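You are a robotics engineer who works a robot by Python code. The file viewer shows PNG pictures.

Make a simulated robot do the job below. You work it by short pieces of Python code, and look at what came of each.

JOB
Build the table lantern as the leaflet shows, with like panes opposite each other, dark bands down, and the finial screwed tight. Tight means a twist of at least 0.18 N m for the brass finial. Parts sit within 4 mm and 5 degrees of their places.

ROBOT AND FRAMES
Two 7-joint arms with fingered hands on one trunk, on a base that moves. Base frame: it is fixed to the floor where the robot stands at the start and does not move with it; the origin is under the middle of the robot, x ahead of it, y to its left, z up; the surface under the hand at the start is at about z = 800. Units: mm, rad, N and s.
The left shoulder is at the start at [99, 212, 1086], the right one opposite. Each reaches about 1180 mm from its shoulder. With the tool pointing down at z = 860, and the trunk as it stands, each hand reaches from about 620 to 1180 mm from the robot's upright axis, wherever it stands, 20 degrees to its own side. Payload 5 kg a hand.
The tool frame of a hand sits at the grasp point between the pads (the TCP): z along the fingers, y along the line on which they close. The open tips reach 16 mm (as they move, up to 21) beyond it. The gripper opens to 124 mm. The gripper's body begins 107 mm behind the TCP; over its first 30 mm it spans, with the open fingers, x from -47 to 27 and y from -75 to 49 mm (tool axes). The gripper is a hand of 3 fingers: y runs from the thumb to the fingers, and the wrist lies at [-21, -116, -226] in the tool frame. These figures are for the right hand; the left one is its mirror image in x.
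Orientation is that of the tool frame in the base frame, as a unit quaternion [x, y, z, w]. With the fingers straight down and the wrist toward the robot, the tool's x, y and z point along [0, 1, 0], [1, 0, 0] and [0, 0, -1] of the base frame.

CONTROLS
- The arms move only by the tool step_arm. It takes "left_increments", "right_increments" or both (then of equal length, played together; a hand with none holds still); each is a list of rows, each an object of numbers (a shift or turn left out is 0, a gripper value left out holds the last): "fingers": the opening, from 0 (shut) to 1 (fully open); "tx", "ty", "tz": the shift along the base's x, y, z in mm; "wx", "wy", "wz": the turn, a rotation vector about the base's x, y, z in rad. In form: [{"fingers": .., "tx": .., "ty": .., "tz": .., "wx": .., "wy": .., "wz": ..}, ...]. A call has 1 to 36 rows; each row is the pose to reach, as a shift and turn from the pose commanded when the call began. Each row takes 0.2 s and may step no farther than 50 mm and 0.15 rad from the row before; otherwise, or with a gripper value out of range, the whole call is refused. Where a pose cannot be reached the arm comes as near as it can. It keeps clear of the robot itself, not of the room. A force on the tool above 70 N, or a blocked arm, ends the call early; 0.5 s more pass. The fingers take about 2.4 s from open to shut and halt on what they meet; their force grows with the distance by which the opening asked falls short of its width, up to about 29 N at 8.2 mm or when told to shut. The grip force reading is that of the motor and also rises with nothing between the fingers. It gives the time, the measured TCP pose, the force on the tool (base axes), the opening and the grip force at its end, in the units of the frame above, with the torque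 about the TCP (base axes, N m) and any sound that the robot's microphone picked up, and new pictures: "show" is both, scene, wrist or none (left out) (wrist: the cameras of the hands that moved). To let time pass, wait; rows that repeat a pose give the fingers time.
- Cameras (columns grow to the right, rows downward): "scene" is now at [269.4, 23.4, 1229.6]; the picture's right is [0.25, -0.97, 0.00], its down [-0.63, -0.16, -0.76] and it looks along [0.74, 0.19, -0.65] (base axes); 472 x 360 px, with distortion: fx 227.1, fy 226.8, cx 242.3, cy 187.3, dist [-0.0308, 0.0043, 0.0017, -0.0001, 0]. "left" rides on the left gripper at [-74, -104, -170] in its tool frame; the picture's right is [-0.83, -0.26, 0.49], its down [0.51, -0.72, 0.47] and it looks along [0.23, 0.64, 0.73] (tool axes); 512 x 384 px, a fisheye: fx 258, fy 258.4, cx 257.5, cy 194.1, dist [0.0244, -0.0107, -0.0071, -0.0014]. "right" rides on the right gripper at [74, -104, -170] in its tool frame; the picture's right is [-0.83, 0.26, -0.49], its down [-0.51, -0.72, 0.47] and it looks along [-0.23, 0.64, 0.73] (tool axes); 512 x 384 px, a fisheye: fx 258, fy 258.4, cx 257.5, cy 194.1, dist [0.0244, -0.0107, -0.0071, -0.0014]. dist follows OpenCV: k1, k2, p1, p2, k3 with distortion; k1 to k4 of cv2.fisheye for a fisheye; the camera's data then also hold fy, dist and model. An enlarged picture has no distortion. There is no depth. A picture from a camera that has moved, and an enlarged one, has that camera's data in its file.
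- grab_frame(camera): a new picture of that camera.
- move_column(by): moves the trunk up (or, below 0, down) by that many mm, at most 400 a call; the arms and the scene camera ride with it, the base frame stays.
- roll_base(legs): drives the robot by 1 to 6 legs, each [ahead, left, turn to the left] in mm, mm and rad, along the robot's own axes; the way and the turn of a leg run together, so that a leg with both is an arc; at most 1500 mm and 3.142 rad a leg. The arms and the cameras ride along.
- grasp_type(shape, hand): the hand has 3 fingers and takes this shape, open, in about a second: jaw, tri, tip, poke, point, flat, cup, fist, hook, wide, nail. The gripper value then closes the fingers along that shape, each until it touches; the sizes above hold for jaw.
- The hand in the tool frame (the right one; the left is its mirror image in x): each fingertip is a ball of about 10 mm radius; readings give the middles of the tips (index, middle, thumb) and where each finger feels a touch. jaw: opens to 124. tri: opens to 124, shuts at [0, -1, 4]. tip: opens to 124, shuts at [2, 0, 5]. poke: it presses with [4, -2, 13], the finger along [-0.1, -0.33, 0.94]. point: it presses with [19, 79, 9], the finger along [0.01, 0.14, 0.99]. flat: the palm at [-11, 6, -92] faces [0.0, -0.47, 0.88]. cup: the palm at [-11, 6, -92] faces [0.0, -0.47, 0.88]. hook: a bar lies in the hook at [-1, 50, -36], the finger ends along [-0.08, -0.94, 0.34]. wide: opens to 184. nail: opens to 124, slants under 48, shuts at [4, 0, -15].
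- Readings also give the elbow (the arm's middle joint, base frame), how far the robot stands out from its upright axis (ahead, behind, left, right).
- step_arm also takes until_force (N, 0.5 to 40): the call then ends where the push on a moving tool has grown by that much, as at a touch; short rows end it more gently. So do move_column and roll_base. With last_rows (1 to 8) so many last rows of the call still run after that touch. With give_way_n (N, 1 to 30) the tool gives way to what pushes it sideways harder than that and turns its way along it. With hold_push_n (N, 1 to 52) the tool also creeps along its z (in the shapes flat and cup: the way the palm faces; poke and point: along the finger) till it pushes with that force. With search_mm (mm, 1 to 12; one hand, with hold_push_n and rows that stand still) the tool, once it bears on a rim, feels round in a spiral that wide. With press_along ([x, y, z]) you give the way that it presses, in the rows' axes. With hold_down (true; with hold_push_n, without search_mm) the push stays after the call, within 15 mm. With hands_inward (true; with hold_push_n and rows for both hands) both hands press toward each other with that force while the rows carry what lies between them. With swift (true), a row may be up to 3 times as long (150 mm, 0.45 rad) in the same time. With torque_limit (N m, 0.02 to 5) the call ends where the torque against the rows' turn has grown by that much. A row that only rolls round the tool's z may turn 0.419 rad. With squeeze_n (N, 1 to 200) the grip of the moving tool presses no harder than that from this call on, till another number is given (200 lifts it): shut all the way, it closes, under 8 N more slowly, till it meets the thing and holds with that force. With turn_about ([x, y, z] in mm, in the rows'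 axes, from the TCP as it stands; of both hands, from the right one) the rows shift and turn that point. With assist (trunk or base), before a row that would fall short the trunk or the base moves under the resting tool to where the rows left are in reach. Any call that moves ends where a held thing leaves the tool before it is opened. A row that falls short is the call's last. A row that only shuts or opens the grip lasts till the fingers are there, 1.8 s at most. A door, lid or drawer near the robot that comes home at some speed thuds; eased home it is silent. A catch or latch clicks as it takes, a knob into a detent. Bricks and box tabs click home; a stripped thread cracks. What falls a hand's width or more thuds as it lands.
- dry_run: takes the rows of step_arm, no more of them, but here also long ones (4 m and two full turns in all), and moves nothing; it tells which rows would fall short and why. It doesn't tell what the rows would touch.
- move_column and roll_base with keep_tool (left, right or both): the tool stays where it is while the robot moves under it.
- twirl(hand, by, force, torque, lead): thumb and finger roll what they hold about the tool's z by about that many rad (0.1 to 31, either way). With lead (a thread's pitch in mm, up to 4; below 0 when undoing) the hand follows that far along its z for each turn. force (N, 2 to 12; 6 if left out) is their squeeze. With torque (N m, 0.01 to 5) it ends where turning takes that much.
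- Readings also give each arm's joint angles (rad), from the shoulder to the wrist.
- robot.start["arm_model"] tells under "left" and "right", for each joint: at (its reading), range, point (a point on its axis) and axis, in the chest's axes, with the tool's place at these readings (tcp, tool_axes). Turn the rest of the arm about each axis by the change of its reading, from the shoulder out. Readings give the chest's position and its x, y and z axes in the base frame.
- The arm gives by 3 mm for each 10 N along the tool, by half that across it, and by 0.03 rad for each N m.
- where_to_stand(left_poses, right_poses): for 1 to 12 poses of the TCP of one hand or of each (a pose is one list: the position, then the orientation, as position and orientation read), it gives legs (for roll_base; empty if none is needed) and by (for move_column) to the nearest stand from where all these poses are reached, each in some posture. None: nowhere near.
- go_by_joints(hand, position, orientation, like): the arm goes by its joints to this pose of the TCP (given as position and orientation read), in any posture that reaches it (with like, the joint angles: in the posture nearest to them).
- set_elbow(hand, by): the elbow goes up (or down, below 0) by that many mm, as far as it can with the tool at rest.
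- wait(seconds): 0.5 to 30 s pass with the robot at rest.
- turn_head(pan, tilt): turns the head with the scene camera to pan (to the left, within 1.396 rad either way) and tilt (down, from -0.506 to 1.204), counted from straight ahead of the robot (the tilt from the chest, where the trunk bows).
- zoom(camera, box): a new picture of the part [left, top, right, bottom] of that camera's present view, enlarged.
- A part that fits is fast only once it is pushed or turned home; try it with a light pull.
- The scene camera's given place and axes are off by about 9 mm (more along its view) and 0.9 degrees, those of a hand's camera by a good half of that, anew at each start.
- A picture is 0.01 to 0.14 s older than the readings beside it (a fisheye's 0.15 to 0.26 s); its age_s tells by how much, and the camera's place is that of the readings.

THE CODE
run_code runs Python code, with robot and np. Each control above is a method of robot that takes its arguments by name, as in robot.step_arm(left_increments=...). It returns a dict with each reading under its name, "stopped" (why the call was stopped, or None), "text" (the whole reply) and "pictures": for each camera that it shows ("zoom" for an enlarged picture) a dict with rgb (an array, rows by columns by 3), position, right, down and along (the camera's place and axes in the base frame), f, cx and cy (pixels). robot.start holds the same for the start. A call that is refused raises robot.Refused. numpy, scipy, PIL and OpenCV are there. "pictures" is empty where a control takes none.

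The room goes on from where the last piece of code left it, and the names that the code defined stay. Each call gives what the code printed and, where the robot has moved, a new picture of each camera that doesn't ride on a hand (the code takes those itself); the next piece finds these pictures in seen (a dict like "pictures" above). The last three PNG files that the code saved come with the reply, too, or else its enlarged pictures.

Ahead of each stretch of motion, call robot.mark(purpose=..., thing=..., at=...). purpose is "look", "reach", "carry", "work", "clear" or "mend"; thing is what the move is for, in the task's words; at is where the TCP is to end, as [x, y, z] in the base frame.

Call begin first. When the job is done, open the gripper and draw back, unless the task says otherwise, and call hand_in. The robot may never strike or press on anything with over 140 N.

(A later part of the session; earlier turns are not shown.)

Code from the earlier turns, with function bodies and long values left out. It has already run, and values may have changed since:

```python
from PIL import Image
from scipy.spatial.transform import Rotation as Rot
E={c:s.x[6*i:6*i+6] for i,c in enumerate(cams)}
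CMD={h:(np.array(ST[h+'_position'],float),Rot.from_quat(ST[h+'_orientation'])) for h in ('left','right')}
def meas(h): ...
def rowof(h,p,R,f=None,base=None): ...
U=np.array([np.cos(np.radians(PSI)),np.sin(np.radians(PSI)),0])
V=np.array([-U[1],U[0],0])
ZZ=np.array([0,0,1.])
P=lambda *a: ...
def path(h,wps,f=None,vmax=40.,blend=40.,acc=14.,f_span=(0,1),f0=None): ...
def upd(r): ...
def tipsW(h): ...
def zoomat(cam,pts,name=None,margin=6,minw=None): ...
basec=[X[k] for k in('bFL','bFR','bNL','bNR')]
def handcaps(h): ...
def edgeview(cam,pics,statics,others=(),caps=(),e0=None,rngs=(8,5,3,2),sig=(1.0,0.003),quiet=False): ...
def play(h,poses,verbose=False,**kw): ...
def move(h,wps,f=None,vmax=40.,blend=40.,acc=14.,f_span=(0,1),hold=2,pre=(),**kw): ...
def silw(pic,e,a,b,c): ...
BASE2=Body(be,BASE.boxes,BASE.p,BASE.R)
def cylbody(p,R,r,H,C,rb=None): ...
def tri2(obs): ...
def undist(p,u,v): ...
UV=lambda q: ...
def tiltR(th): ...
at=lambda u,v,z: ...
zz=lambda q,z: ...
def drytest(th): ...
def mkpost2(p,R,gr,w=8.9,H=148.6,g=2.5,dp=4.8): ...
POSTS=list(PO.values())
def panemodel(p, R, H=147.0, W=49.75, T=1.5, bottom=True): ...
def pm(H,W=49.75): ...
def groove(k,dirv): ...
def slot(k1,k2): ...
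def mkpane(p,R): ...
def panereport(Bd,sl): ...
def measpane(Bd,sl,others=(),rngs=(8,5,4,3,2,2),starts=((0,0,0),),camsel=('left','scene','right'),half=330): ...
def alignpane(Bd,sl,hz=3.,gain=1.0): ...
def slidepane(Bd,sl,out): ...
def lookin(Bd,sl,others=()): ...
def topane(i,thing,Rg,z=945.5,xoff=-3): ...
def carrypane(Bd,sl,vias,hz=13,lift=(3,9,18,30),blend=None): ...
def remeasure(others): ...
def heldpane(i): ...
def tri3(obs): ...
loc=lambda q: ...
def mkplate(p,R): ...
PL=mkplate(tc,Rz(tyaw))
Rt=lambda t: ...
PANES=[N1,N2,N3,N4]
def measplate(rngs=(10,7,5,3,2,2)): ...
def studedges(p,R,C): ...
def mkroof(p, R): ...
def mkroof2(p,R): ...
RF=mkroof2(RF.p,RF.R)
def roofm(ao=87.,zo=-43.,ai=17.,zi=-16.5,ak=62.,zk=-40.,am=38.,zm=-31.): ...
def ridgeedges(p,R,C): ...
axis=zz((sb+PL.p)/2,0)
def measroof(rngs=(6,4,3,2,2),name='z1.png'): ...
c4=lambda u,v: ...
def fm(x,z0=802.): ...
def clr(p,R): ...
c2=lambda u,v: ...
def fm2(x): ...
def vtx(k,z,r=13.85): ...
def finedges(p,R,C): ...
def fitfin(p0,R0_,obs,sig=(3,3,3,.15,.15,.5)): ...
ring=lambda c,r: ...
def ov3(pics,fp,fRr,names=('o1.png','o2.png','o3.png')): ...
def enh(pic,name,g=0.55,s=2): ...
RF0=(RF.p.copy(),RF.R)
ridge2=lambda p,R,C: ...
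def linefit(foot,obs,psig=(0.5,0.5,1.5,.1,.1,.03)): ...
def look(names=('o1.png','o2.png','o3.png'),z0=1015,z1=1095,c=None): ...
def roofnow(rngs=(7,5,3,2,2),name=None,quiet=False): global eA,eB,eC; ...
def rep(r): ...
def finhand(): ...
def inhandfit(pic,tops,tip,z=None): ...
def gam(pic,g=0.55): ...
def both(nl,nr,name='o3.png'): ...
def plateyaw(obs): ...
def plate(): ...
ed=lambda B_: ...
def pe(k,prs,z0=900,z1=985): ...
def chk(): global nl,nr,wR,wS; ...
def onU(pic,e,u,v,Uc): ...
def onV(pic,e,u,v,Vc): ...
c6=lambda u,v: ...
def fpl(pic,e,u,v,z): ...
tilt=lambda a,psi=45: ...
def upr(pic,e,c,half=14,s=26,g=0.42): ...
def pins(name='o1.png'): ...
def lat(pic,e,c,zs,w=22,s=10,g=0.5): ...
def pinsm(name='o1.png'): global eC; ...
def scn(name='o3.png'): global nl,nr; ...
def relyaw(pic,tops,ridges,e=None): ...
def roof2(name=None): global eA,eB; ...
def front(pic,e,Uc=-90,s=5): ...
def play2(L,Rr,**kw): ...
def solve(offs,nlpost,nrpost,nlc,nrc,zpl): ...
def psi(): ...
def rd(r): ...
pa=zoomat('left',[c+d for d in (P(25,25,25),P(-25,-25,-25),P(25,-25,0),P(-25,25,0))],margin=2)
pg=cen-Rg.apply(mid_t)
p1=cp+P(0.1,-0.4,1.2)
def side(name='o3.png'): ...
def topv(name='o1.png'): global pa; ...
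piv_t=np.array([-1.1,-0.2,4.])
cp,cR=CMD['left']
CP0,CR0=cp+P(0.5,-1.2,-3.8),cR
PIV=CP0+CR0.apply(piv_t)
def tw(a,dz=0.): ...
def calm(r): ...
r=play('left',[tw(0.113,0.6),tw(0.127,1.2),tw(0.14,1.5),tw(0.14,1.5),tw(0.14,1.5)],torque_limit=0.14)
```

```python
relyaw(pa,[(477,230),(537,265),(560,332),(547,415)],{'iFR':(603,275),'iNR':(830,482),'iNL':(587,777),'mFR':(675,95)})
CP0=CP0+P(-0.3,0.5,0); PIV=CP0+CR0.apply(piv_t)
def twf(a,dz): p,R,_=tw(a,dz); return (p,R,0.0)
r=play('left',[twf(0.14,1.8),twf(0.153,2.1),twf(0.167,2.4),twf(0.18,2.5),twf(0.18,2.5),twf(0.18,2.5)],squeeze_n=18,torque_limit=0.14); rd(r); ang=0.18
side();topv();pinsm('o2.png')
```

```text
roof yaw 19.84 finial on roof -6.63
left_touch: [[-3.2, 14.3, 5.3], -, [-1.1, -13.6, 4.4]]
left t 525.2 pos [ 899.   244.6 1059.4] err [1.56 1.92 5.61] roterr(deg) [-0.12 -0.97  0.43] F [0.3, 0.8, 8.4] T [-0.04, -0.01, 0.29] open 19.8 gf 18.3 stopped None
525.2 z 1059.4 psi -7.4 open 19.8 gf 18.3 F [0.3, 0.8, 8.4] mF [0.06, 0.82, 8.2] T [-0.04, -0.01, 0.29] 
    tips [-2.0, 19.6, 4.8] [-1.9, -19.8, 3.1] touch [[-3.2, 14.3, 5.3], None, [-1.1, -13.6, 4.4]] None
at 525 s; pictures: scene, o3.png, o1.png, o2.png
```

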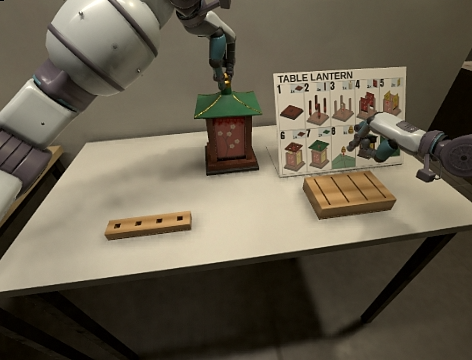

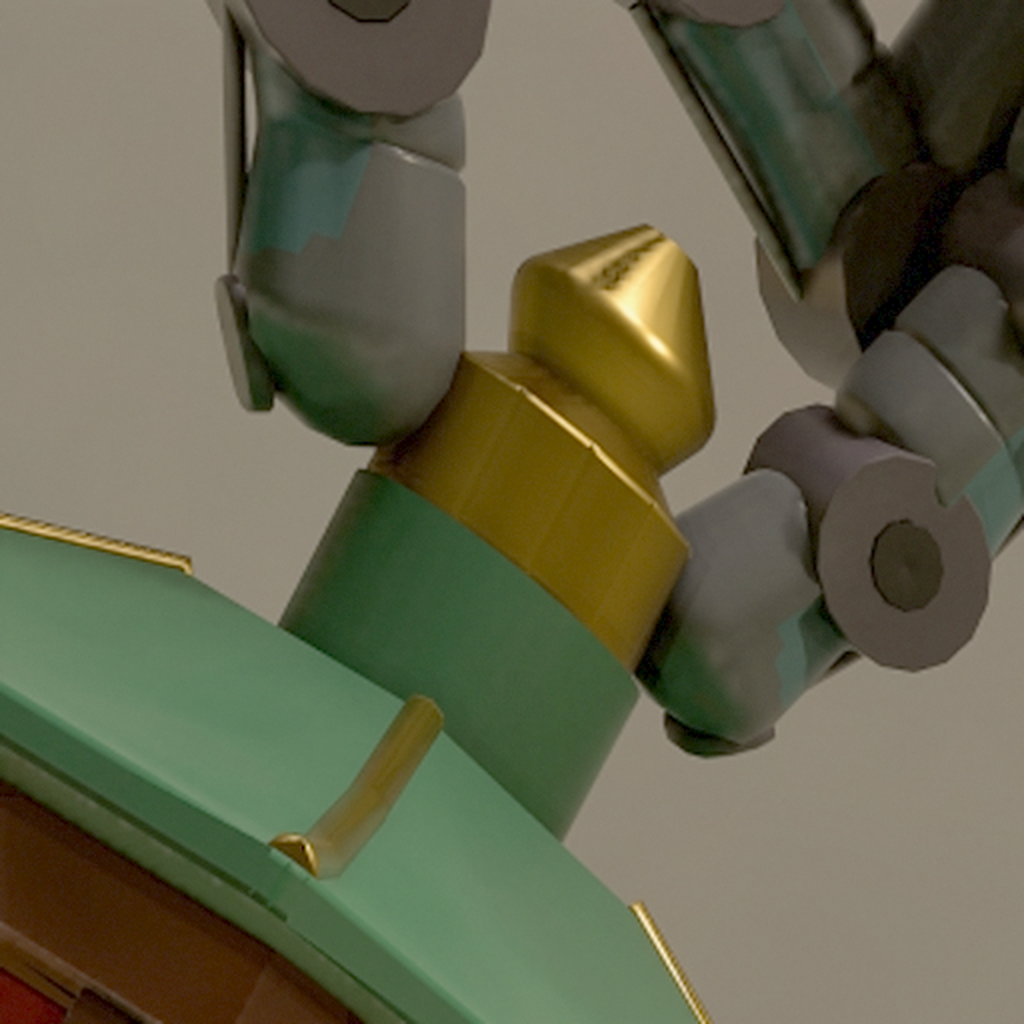

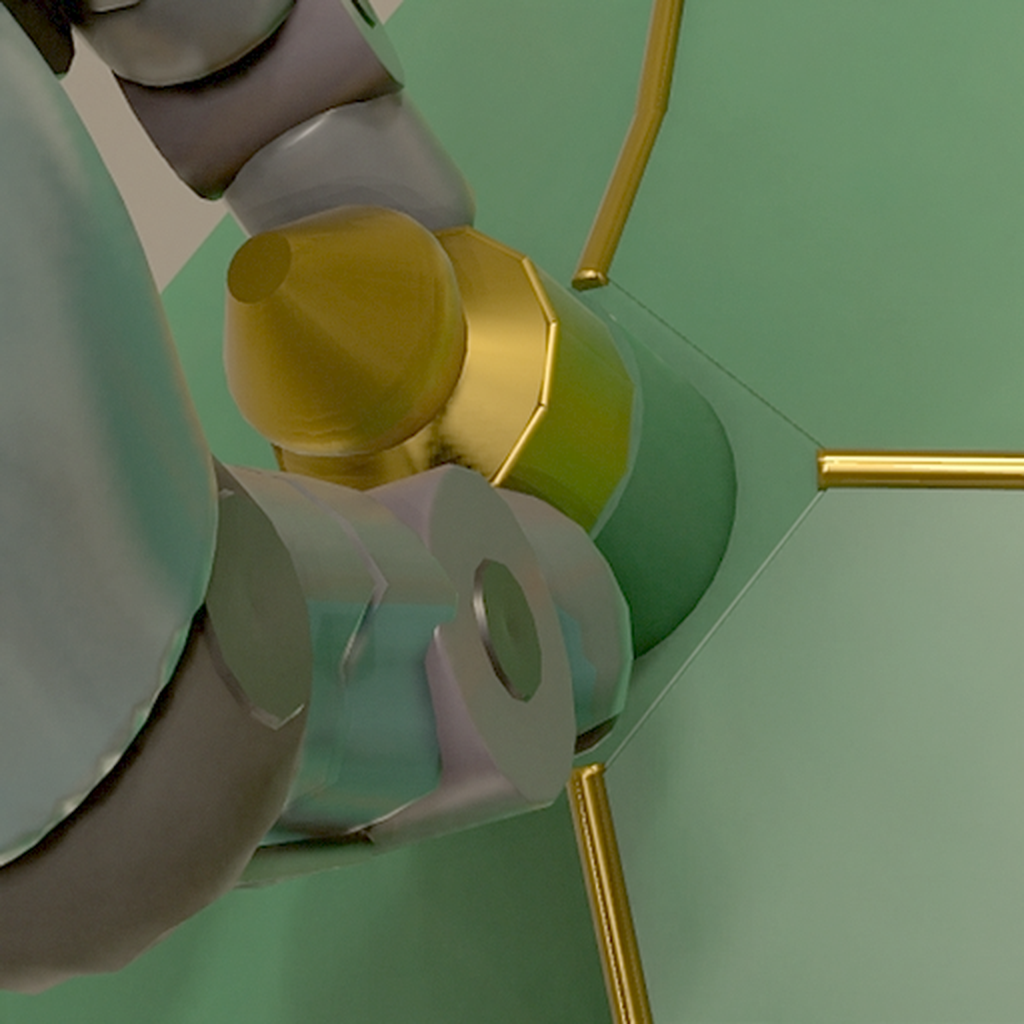

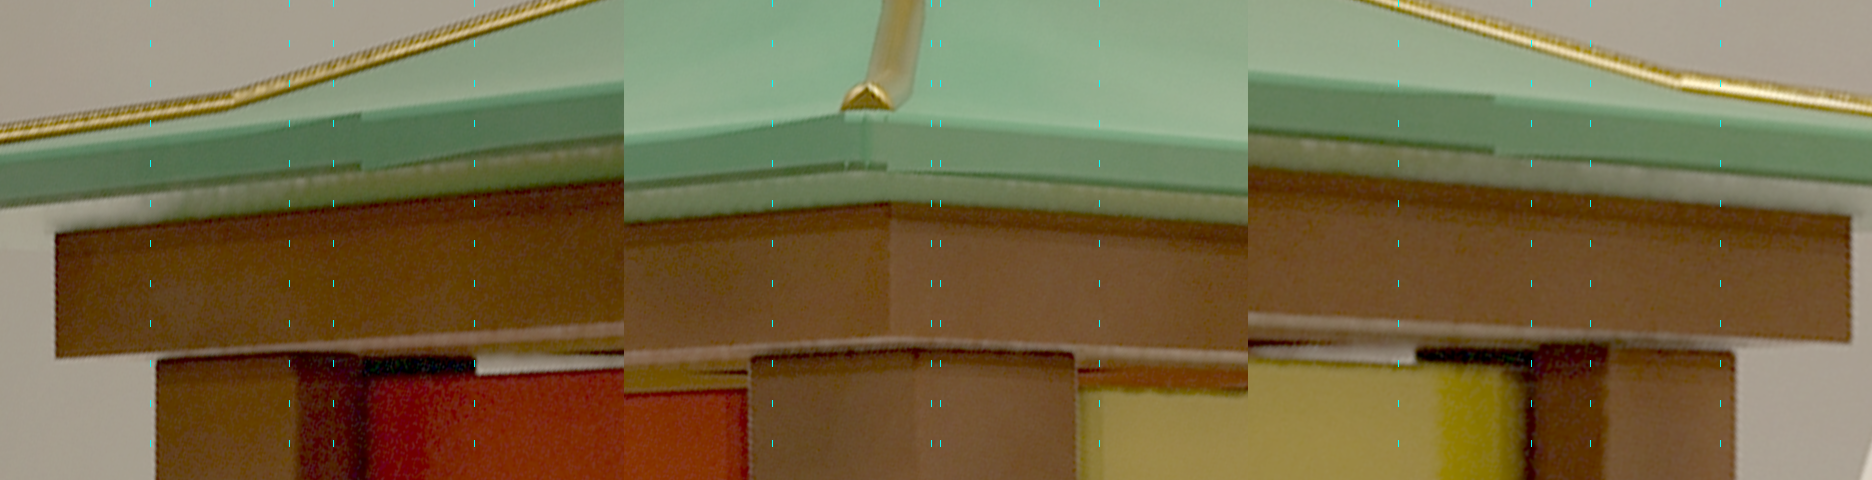

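```python
relyaw(pa,[(470,228),(527,259),(553,323),(542,405)],{'iFR':(590,277),'iNR':(822,470),'iNL':(588,770),'mFR':(652,100)})
for k in range(2):
    r=robot.wait(seconds=0.5); upd(r); rd(r)
    if not calm(r): break
print(r['text'].split('\n')[-3:])
topv();pinsm('o2.png')
```

```text
roof yaw 19.49 finial on roof -7.13
525.7 z 1059.3 psi -7.4 open 20.6 gf 18.0 F [0.6, 1.0, 7.9] mF [0.49, 0.72, 7.9] T [-0.01, 0.0, 0.29] 
    tips [-2.0, 19.6, 4.8] [-1.9, -19.8, 3.1] touch [[-3.9, 13.7, 5.6], None, [-0.6, -12.8, 4.0]] None
526.2 z 1059.2 psi -7.3 open 20.9 gf 18.6 F [0.2, 0.4, 7.2] mF [0.22, 1.37, 7.8] T [0.0, -0.03, 0.25] 
    tips [-2.0, 19.6, 4.8] [-2.4, -21.5, 3.3] touch [[-3.6, 14.2, 5.3], None, [-0.7, -13.6, 4.1]] None
['chest position: [82.3, 1.0, 1100.0]', 'chest axes: [[0.8089, 0.0001, -0.5879], [0.0, 1.0, 0.0001], [0.5879, -0.0001, 0.8089]]', 'head pan, tilt: [0.25, 0.705]']
at 526 s; pictures: scene, o1.png, o2.png
```

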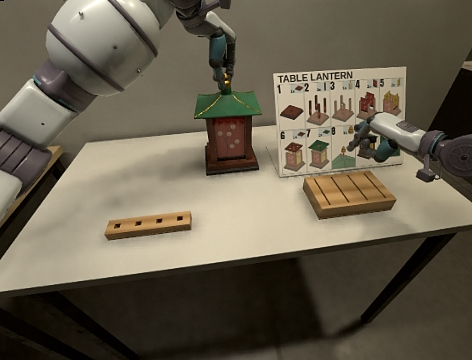

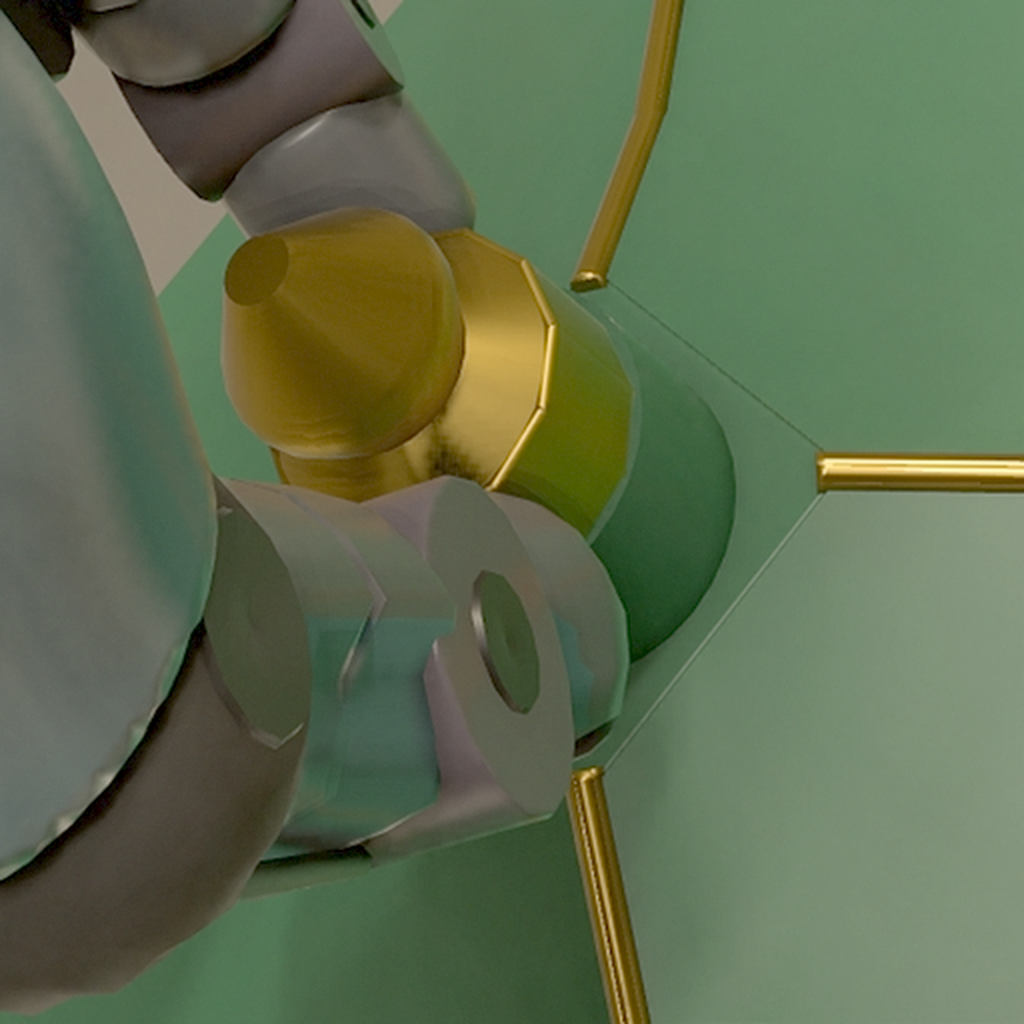

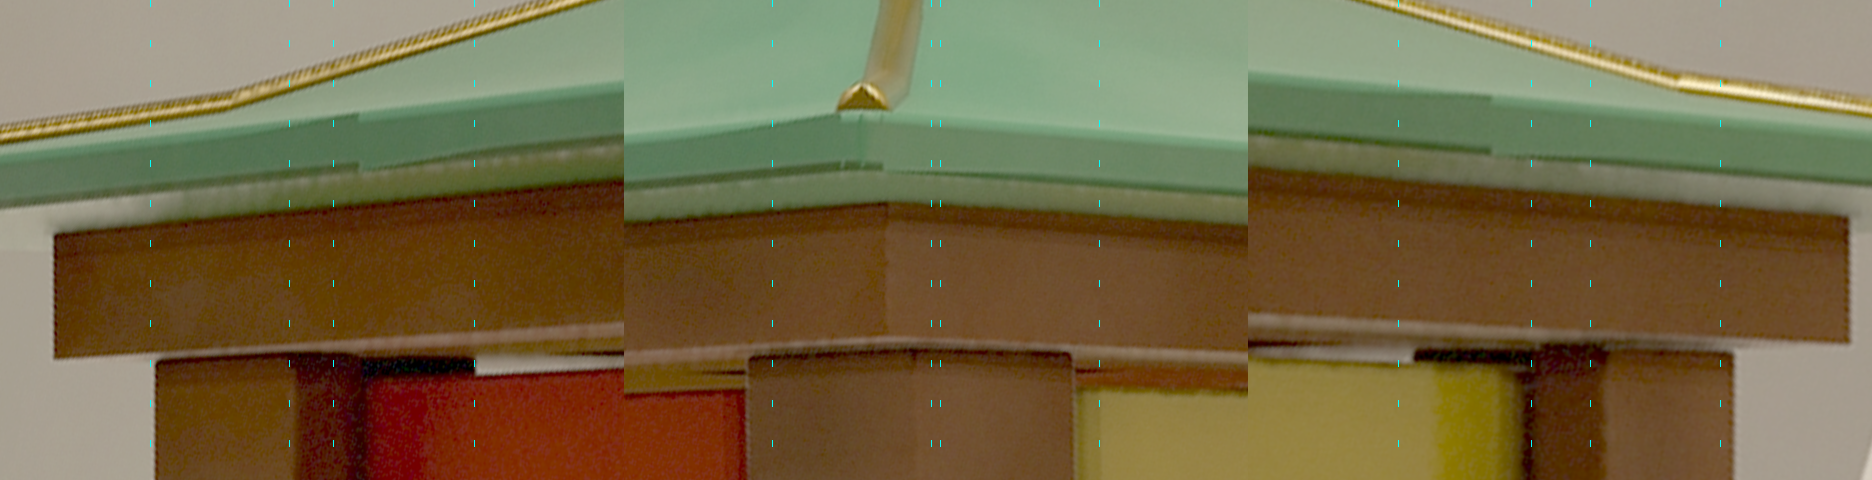

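```python
pe,Re,_=tw(0.11,-3.5); pup=zz(pe,1165)-35*U+25*V
robot.mark(purpose="clear",thing="brass finial",at=list(np.round(pup,1)))
pre=[twf(0.16,2.5),twf(0.135,1.8),twf(0.115,0.3),twf(0.11,-1.8),twf(0.11,-3.4),(pe+ZZ*0.3,Re,38/124),(pe+ZZ*0.6,Re,38/124)]
r=play('left',pre); rd(r)
if r['left_opening']>32 and r.get('left_touch') is None:
    r=move('left',[(zz(pe,1125),Re),(pup,Re)],f=50/124,vmax=30.,acc=8.,hold=1); rd(r)
pinsm('o2.png')
pb=zoomat('right',basec+[at(0,0,1085),at(-88,88,1000),at(88,-88,1000)],margin=5); enh(pb,'o1.png')
ps=zoomat('scene',basec+[at(0,0,1085),at(-88,88,1000),at(88,-88,1000)],margin=5); enh(ps,'o3.png')
```

```text
left t 528.6 pos [ 896.3  244.1 1062.3] err [-1.07  1.41  1.91] roterr(deg) [-0.32 -0.31  0.15] F [-0.7, -0.1, 0.7] T [-0.01, 0.01, 0.03] open 39.2 gf 0.0 stopped None
528.6 z 1062.3 psi -3.6 open 39.2 gf 0.0 F [-0.7, -0.1, 0.7] mF None T [-0.01, 0.01, 0.03] 
    tips [-1.0, 29.2, 5.2] [0.5, -30.1, 3.9] touch None None
left t 530.5 pos [ 856.9  253.7 1163.9] err [ 1.5  1.6 -1.1] roterr(deg) [-0.16 -0.48  0.15] F [0.5, -0.2, 0.5] T [0.0, 0.02, -0.01] open 49.0 gf 0.0 stopped None
530.5 z 1163.9 psi -3.6 open 49.0 gf 0.0 F [0.5, -0.2, 0.5] mF None T [0.0, 0.02, -0.01] 
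    tips [-0.5, 35.1, 4.8] [0.1, -36.2, 3.5] touch None None
at 531 s; pictures: scene, o2.png, o1.png, o3.png
```

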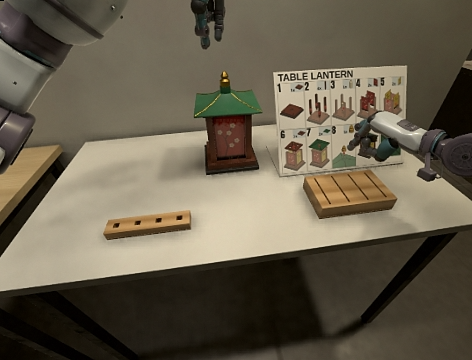

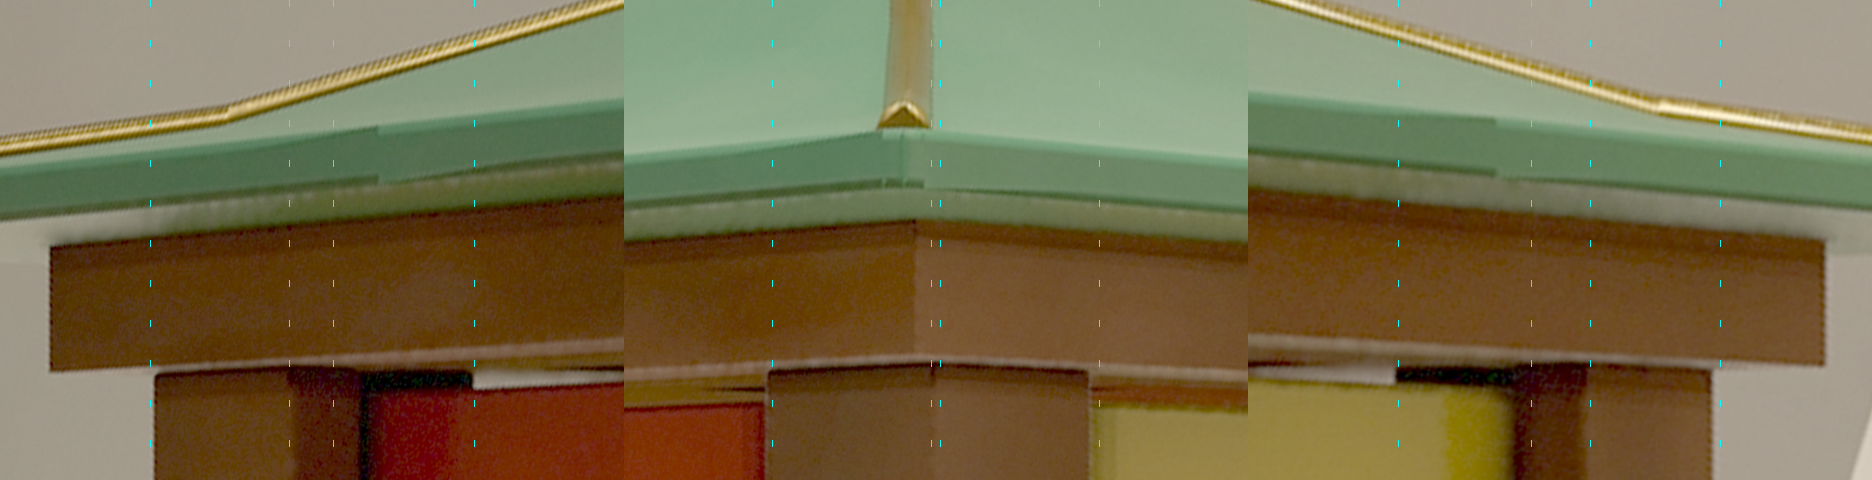

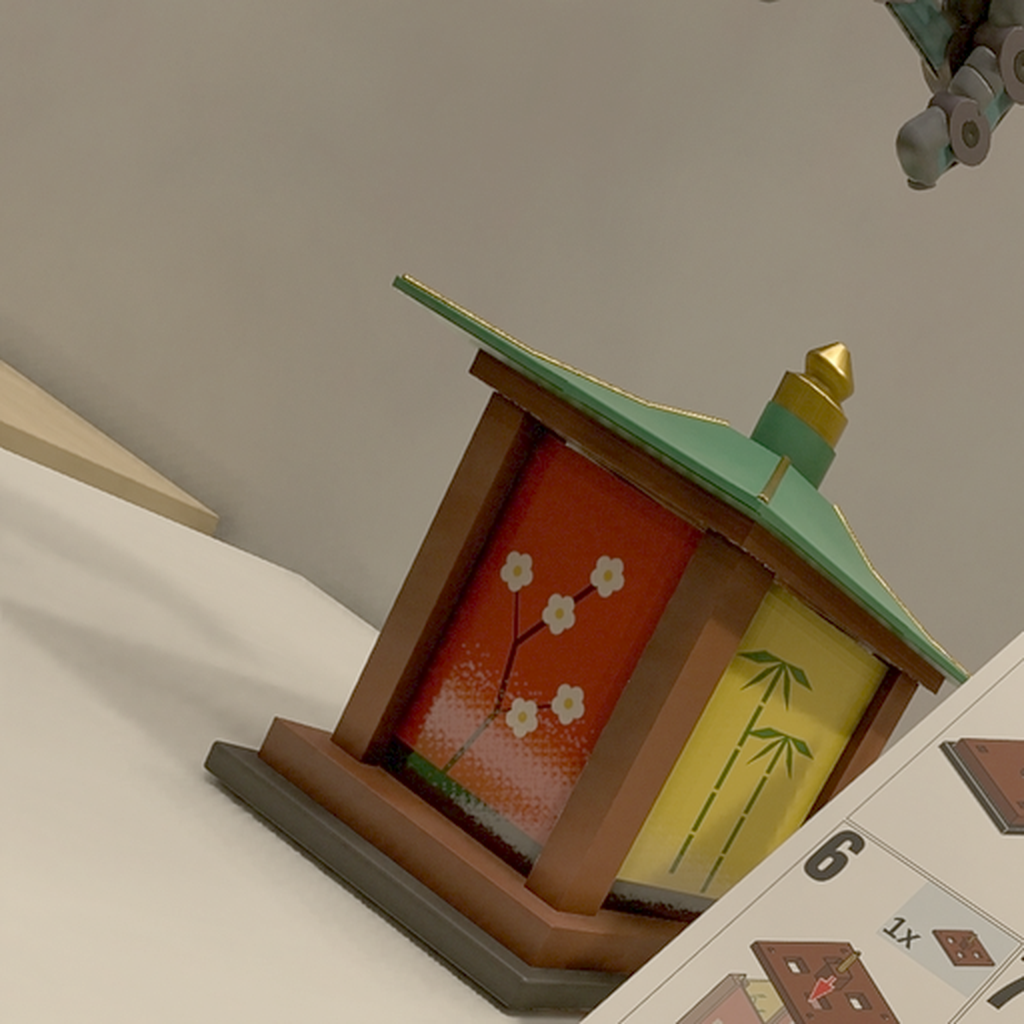

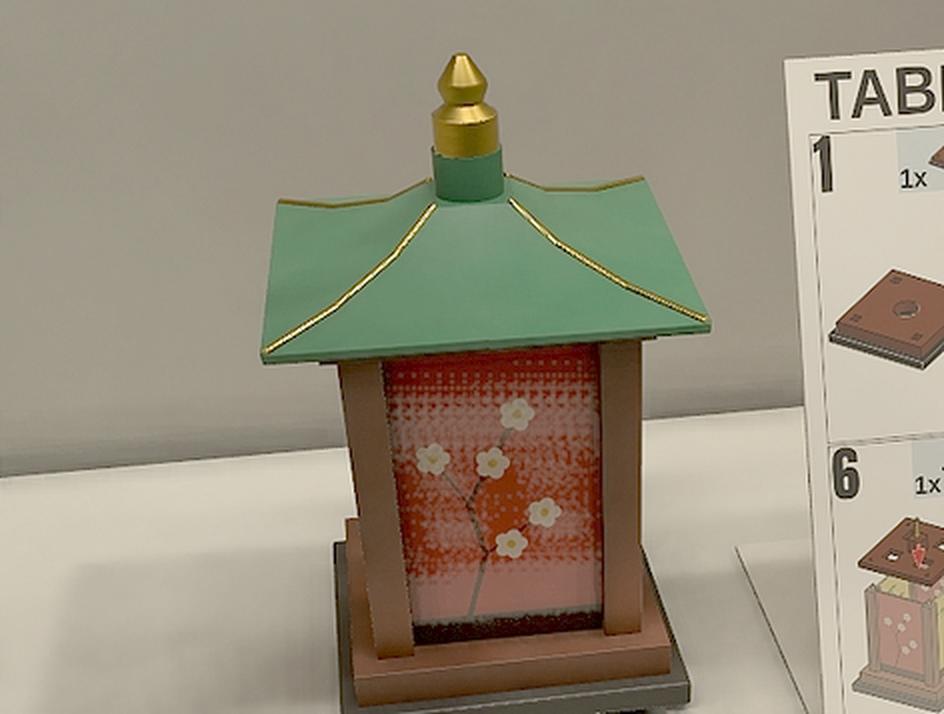

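```python
RF.p,RF.R=RF0[0].copy(),Rot.from_rotvec([0,0,np.radians(-2)])*RF0[1]
vw=roof2('o1.png'); 
print('roof rot vs seat (deg)',np.degrees((RF.R*RF0[1].inv()).as_rotvec()), 'roof yaw',np.degrees(np.arctan2(*RF.R.apply([1,0,0])[[1,0]])))
Lw=[(P(770,360,1140),tilt(0,-9)),(P(700,450,1040),tilt(0,-15))]
Rw=[(at(-195,-265,985),CMD['right'][1]),(at(-250,-255,1030),CMD['right'][1])]
Lp=path('left',Lw,f=0.6,vmax=40.,blend=80.,acc=12.); Rp=path('right',Rw,vmax=28.,blend=40.,acc=8.)
print(len(Lp),len(Rp)); 
print(robot.dry_run(left_increments=[rowof('left',*q) for q in Lp])['text'])
print(robot.dry_run(right_increments=[rowof('right',*q) for q in Rp])['text'])
```

```text
pos [ 900.7   244.15 1044.68] sd [0.13 0.1  0.07] yaw 20.88 lean U,V [-0.01  0.14] sd [0.07 0.05 0.08] n [330, 369] med 0.41
knob top off its seat U,V,z [ 1.55 -0.31  0.81]
roof rot vs seat (deg) [-0.17 -0.1  -1.39] roof yaw 20.883984149519183
11 10
every row is in reach
left fingertips at the last pose, as now bent (base frame): [[735.0, 443.0, 1035.0], [700.0, 465.0, 1097.0], [666.0, 461.0, 1037.0]]
every row is in reach
right fingertips at the last pose, as now bent (base frame): [[766.0, -85.0, 1022.0], [750.0, -127.0, 1065.0], [738.0, -110.0, 1061.0]]
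at 531 s; pictures: scene, o1.png
```

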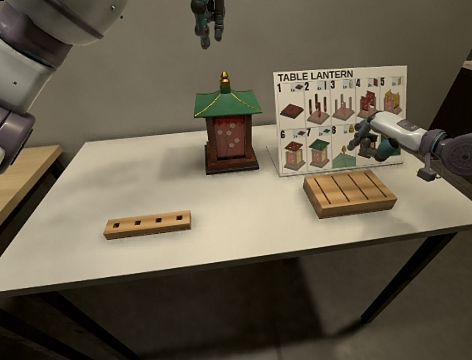

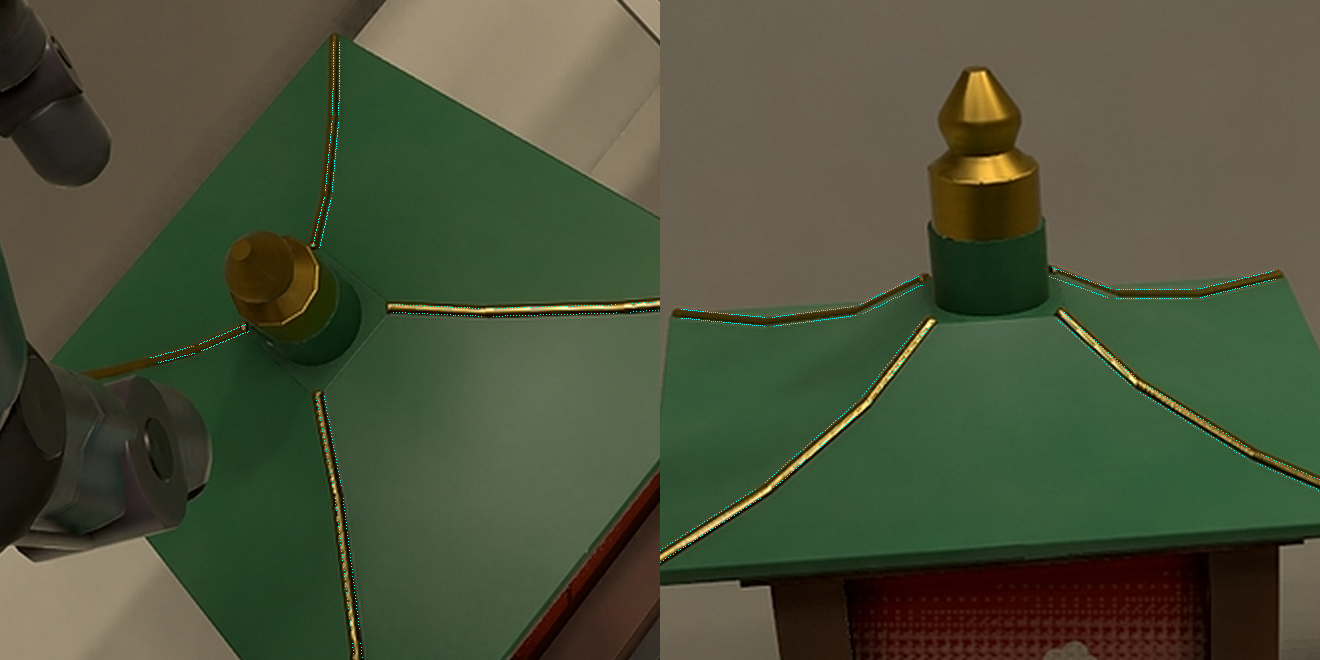

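```python
robot.mark(purpose="clear",thing="table lantern",at=[700,450,1040])
n=max(len(Lp),len(Rp))+1
r=play2(Lp+[Lp[-1]]*(n-len(Lp)),Rp+[Rp[-1]]*(n-len(Rp)))
r=robot.grasp_type(shape='jaw',hand='right'); upd(r); print(r['right_opening'],r['stopped'])
bx=basec+[at(0,0,1085),at(-88,88,1000),at(88,-88,1000),at(88,88,1000)]
pl=zoomat('left',bx,margin=5); enh(pl,'o1.png')
pr=zoomat('right',bx,margin=5); enh(pr,'o2.png')
ps=zoomat('scene',bx,margin=12); enh(ps,'o3.png')
```

```text
left t 533.1 pos [ 701.7  451.2 1038.8] err [ 1.7  1.2 -1.2] roterr(deg) [ 0.08 -0.66  0.21] F [0.3, 0.5, -0.6] T [0.0, 0.0, -0.02] open 74.5 gf 0.1 stopped None
right t 533.1 pos [ 767.4  -90.  1022.8] err [-1.03 -1.02 -7.2 ] roterr(deg) [ 0.33 -0.06  0.13] F [-0.2, 0.0, -0.4] T [0.02, -0.01, 0.04] open 0.0 gf 0.1 stopped None
115.1 None
at 534 s; pictures: scene, o1.png, o2.png, o3.png
```

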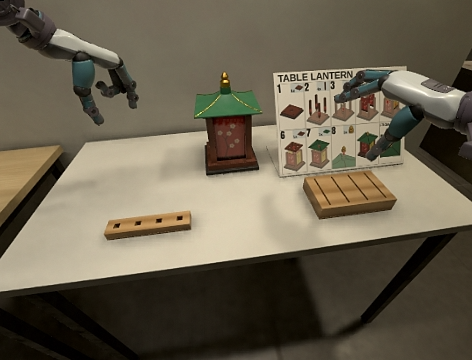

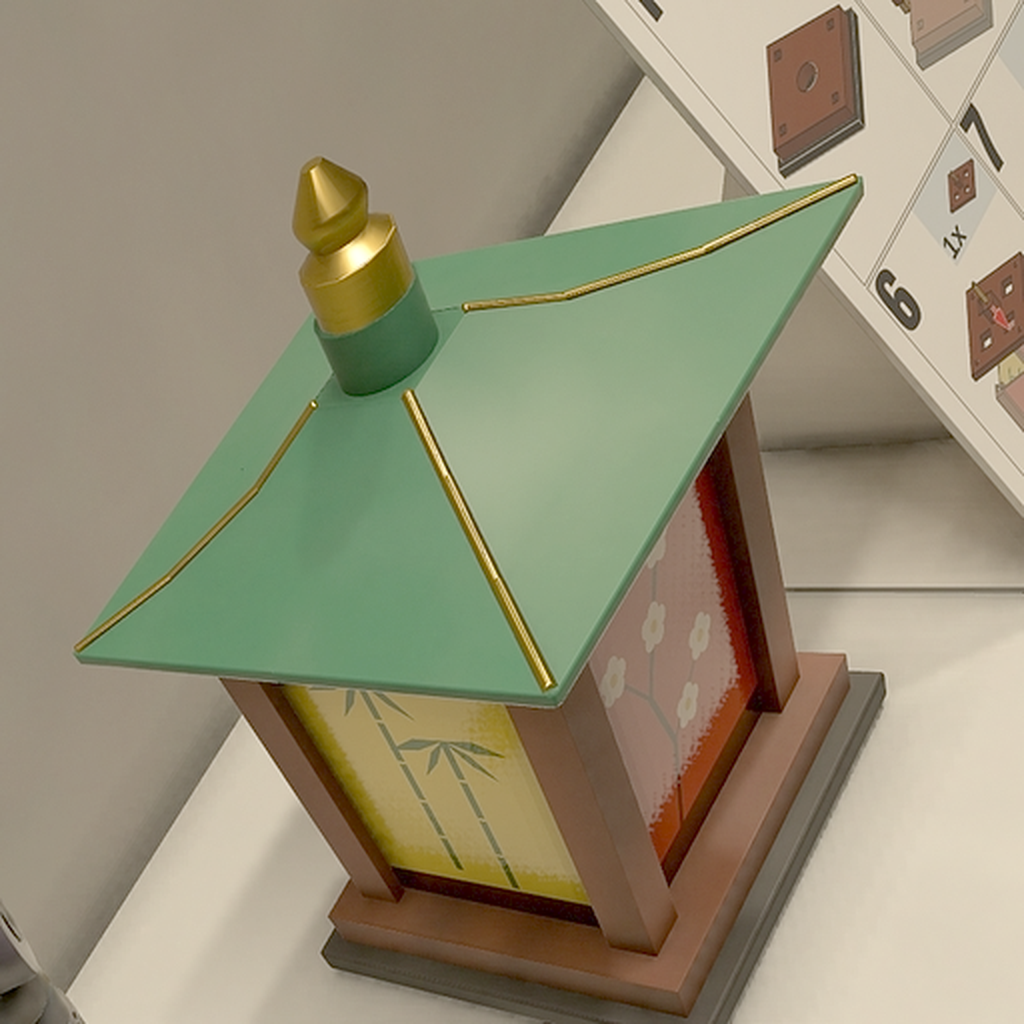

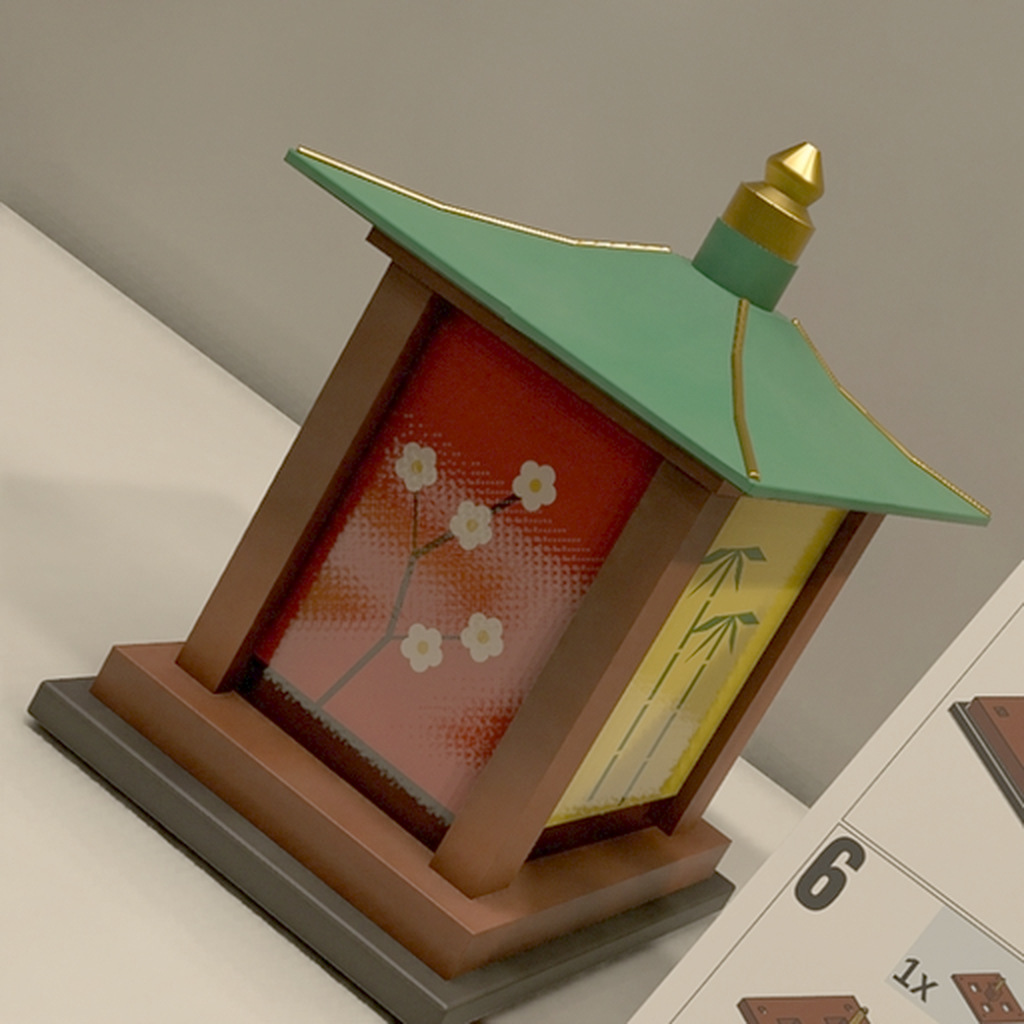

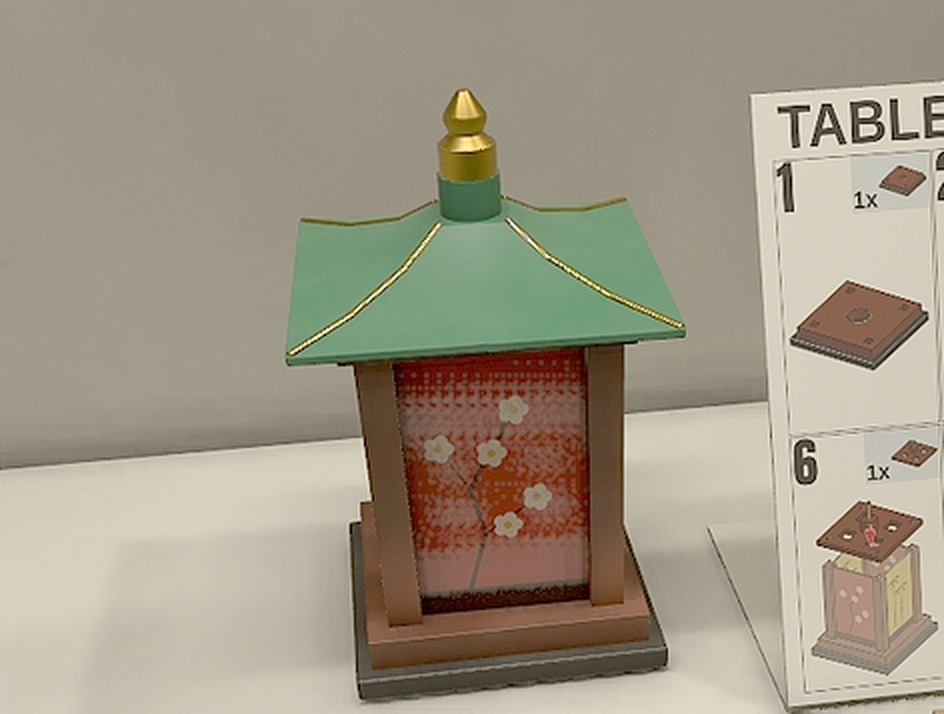

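```python
pb=zoomat('left',basec,margin=5)
eL=edgeview('left',[pb],[BASE2],[RF,PL]+POSTS+PANES,handcaps('left'),sig=(1.5,0.004),e0=E['left'],quiet=True)
M=Image.new('RGB',(3*400,1000))
for i,(a,b) in enumerate(((1,1),(-1,1),(-1,-1))):
    c=at(55.1*a,55.1*b,905);pic=zoomat('left',[c+ZZ*90,c-ZZ*90],margin=8,minw=30)
    im,az=lat(pic,eL,c,np.arange(1010,1010-1000/5.,-1/5.)[:1000],w=40,s=5,g=0.5);M.paste(im,(400*i,0))
M.save('o1.png')
g=robot.zoom(camera='scene',box=[265,55,415,185]); enh(g['pictures']['zoom'],'o2.png')
g=robot.grab_frame(camera='right'); enh(g['pictures']['right'],'o3.png')
```

```text
at 534 s; pictures: o1.png, o2.png, o3.png
```

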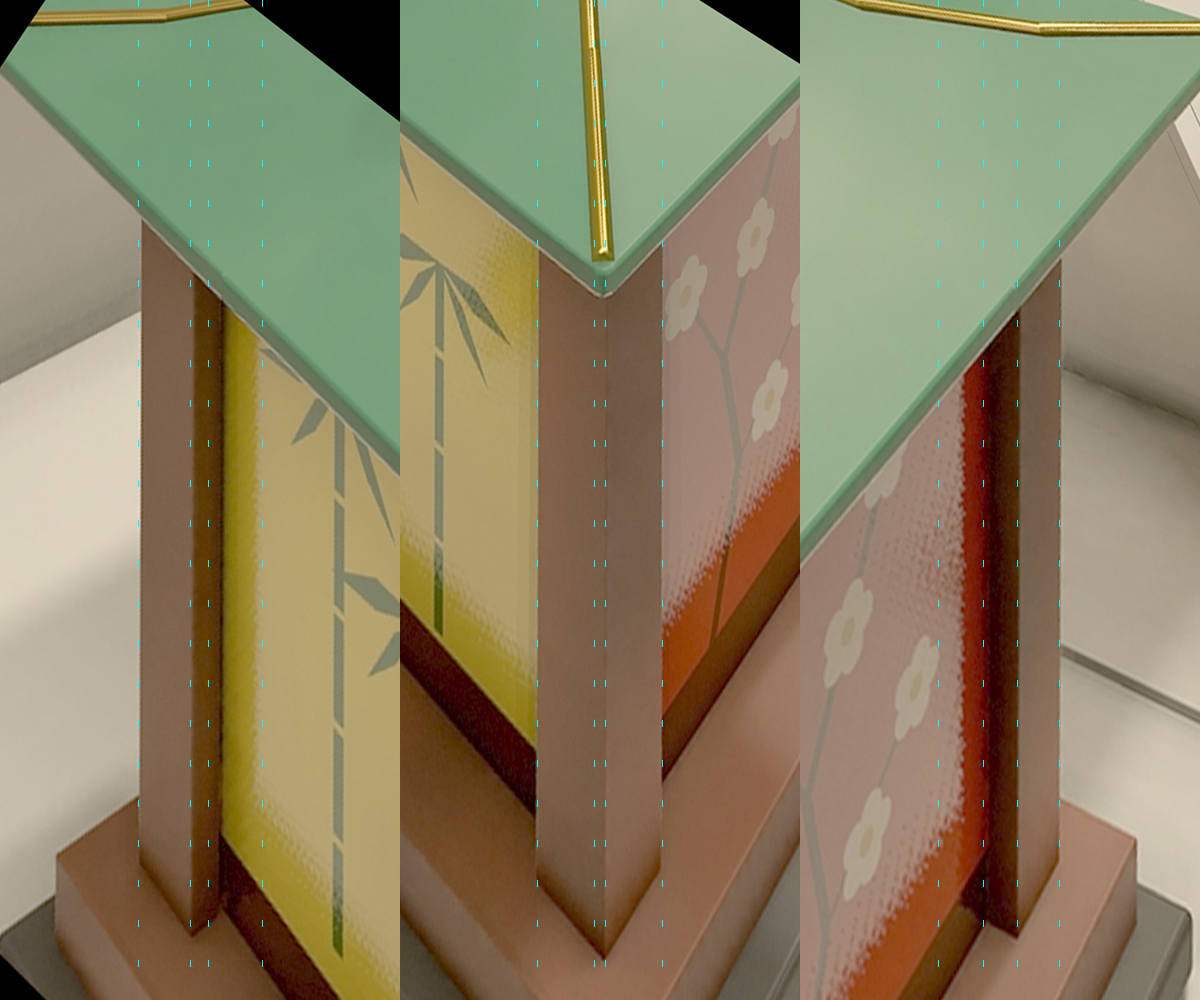

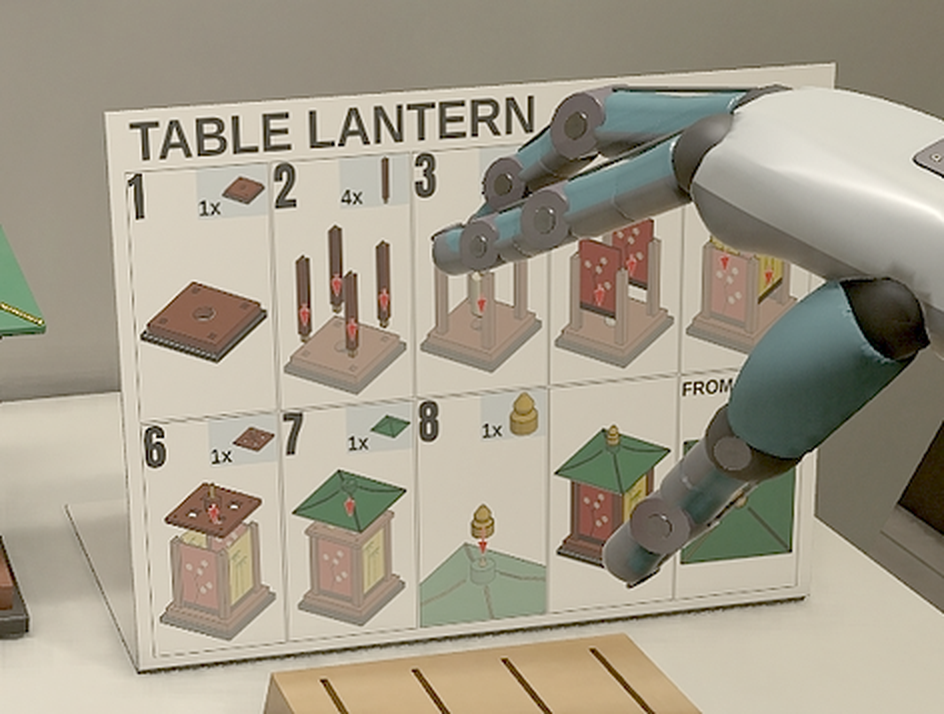

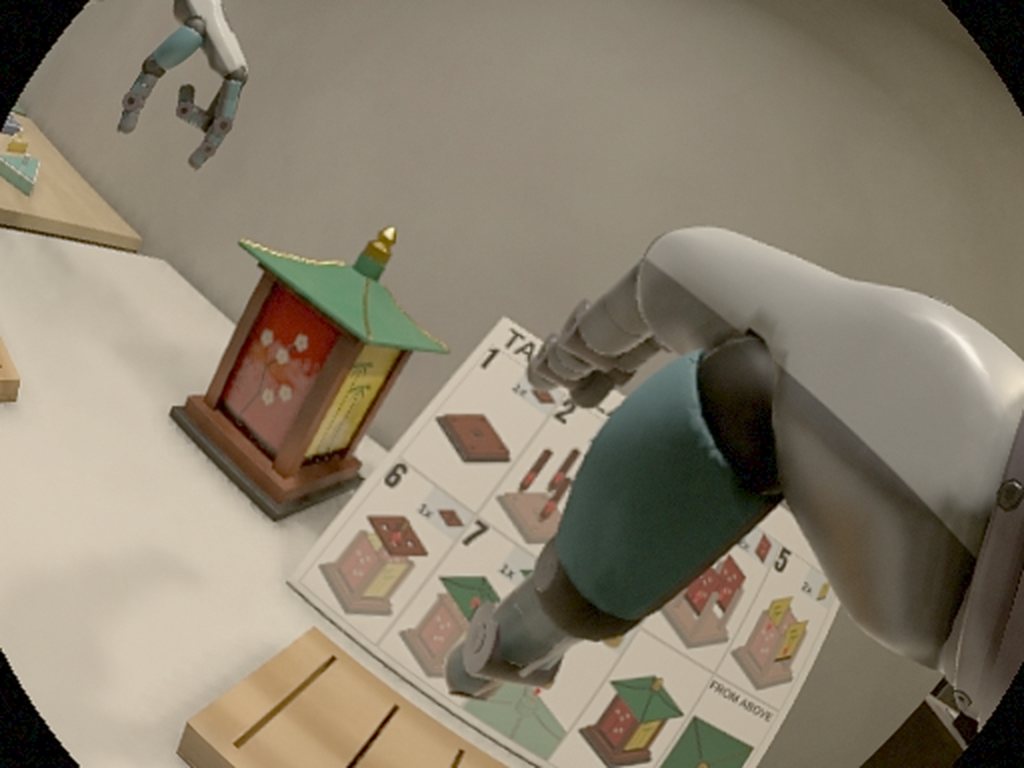

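Request:
hand_in()

```text
Handed in.
```

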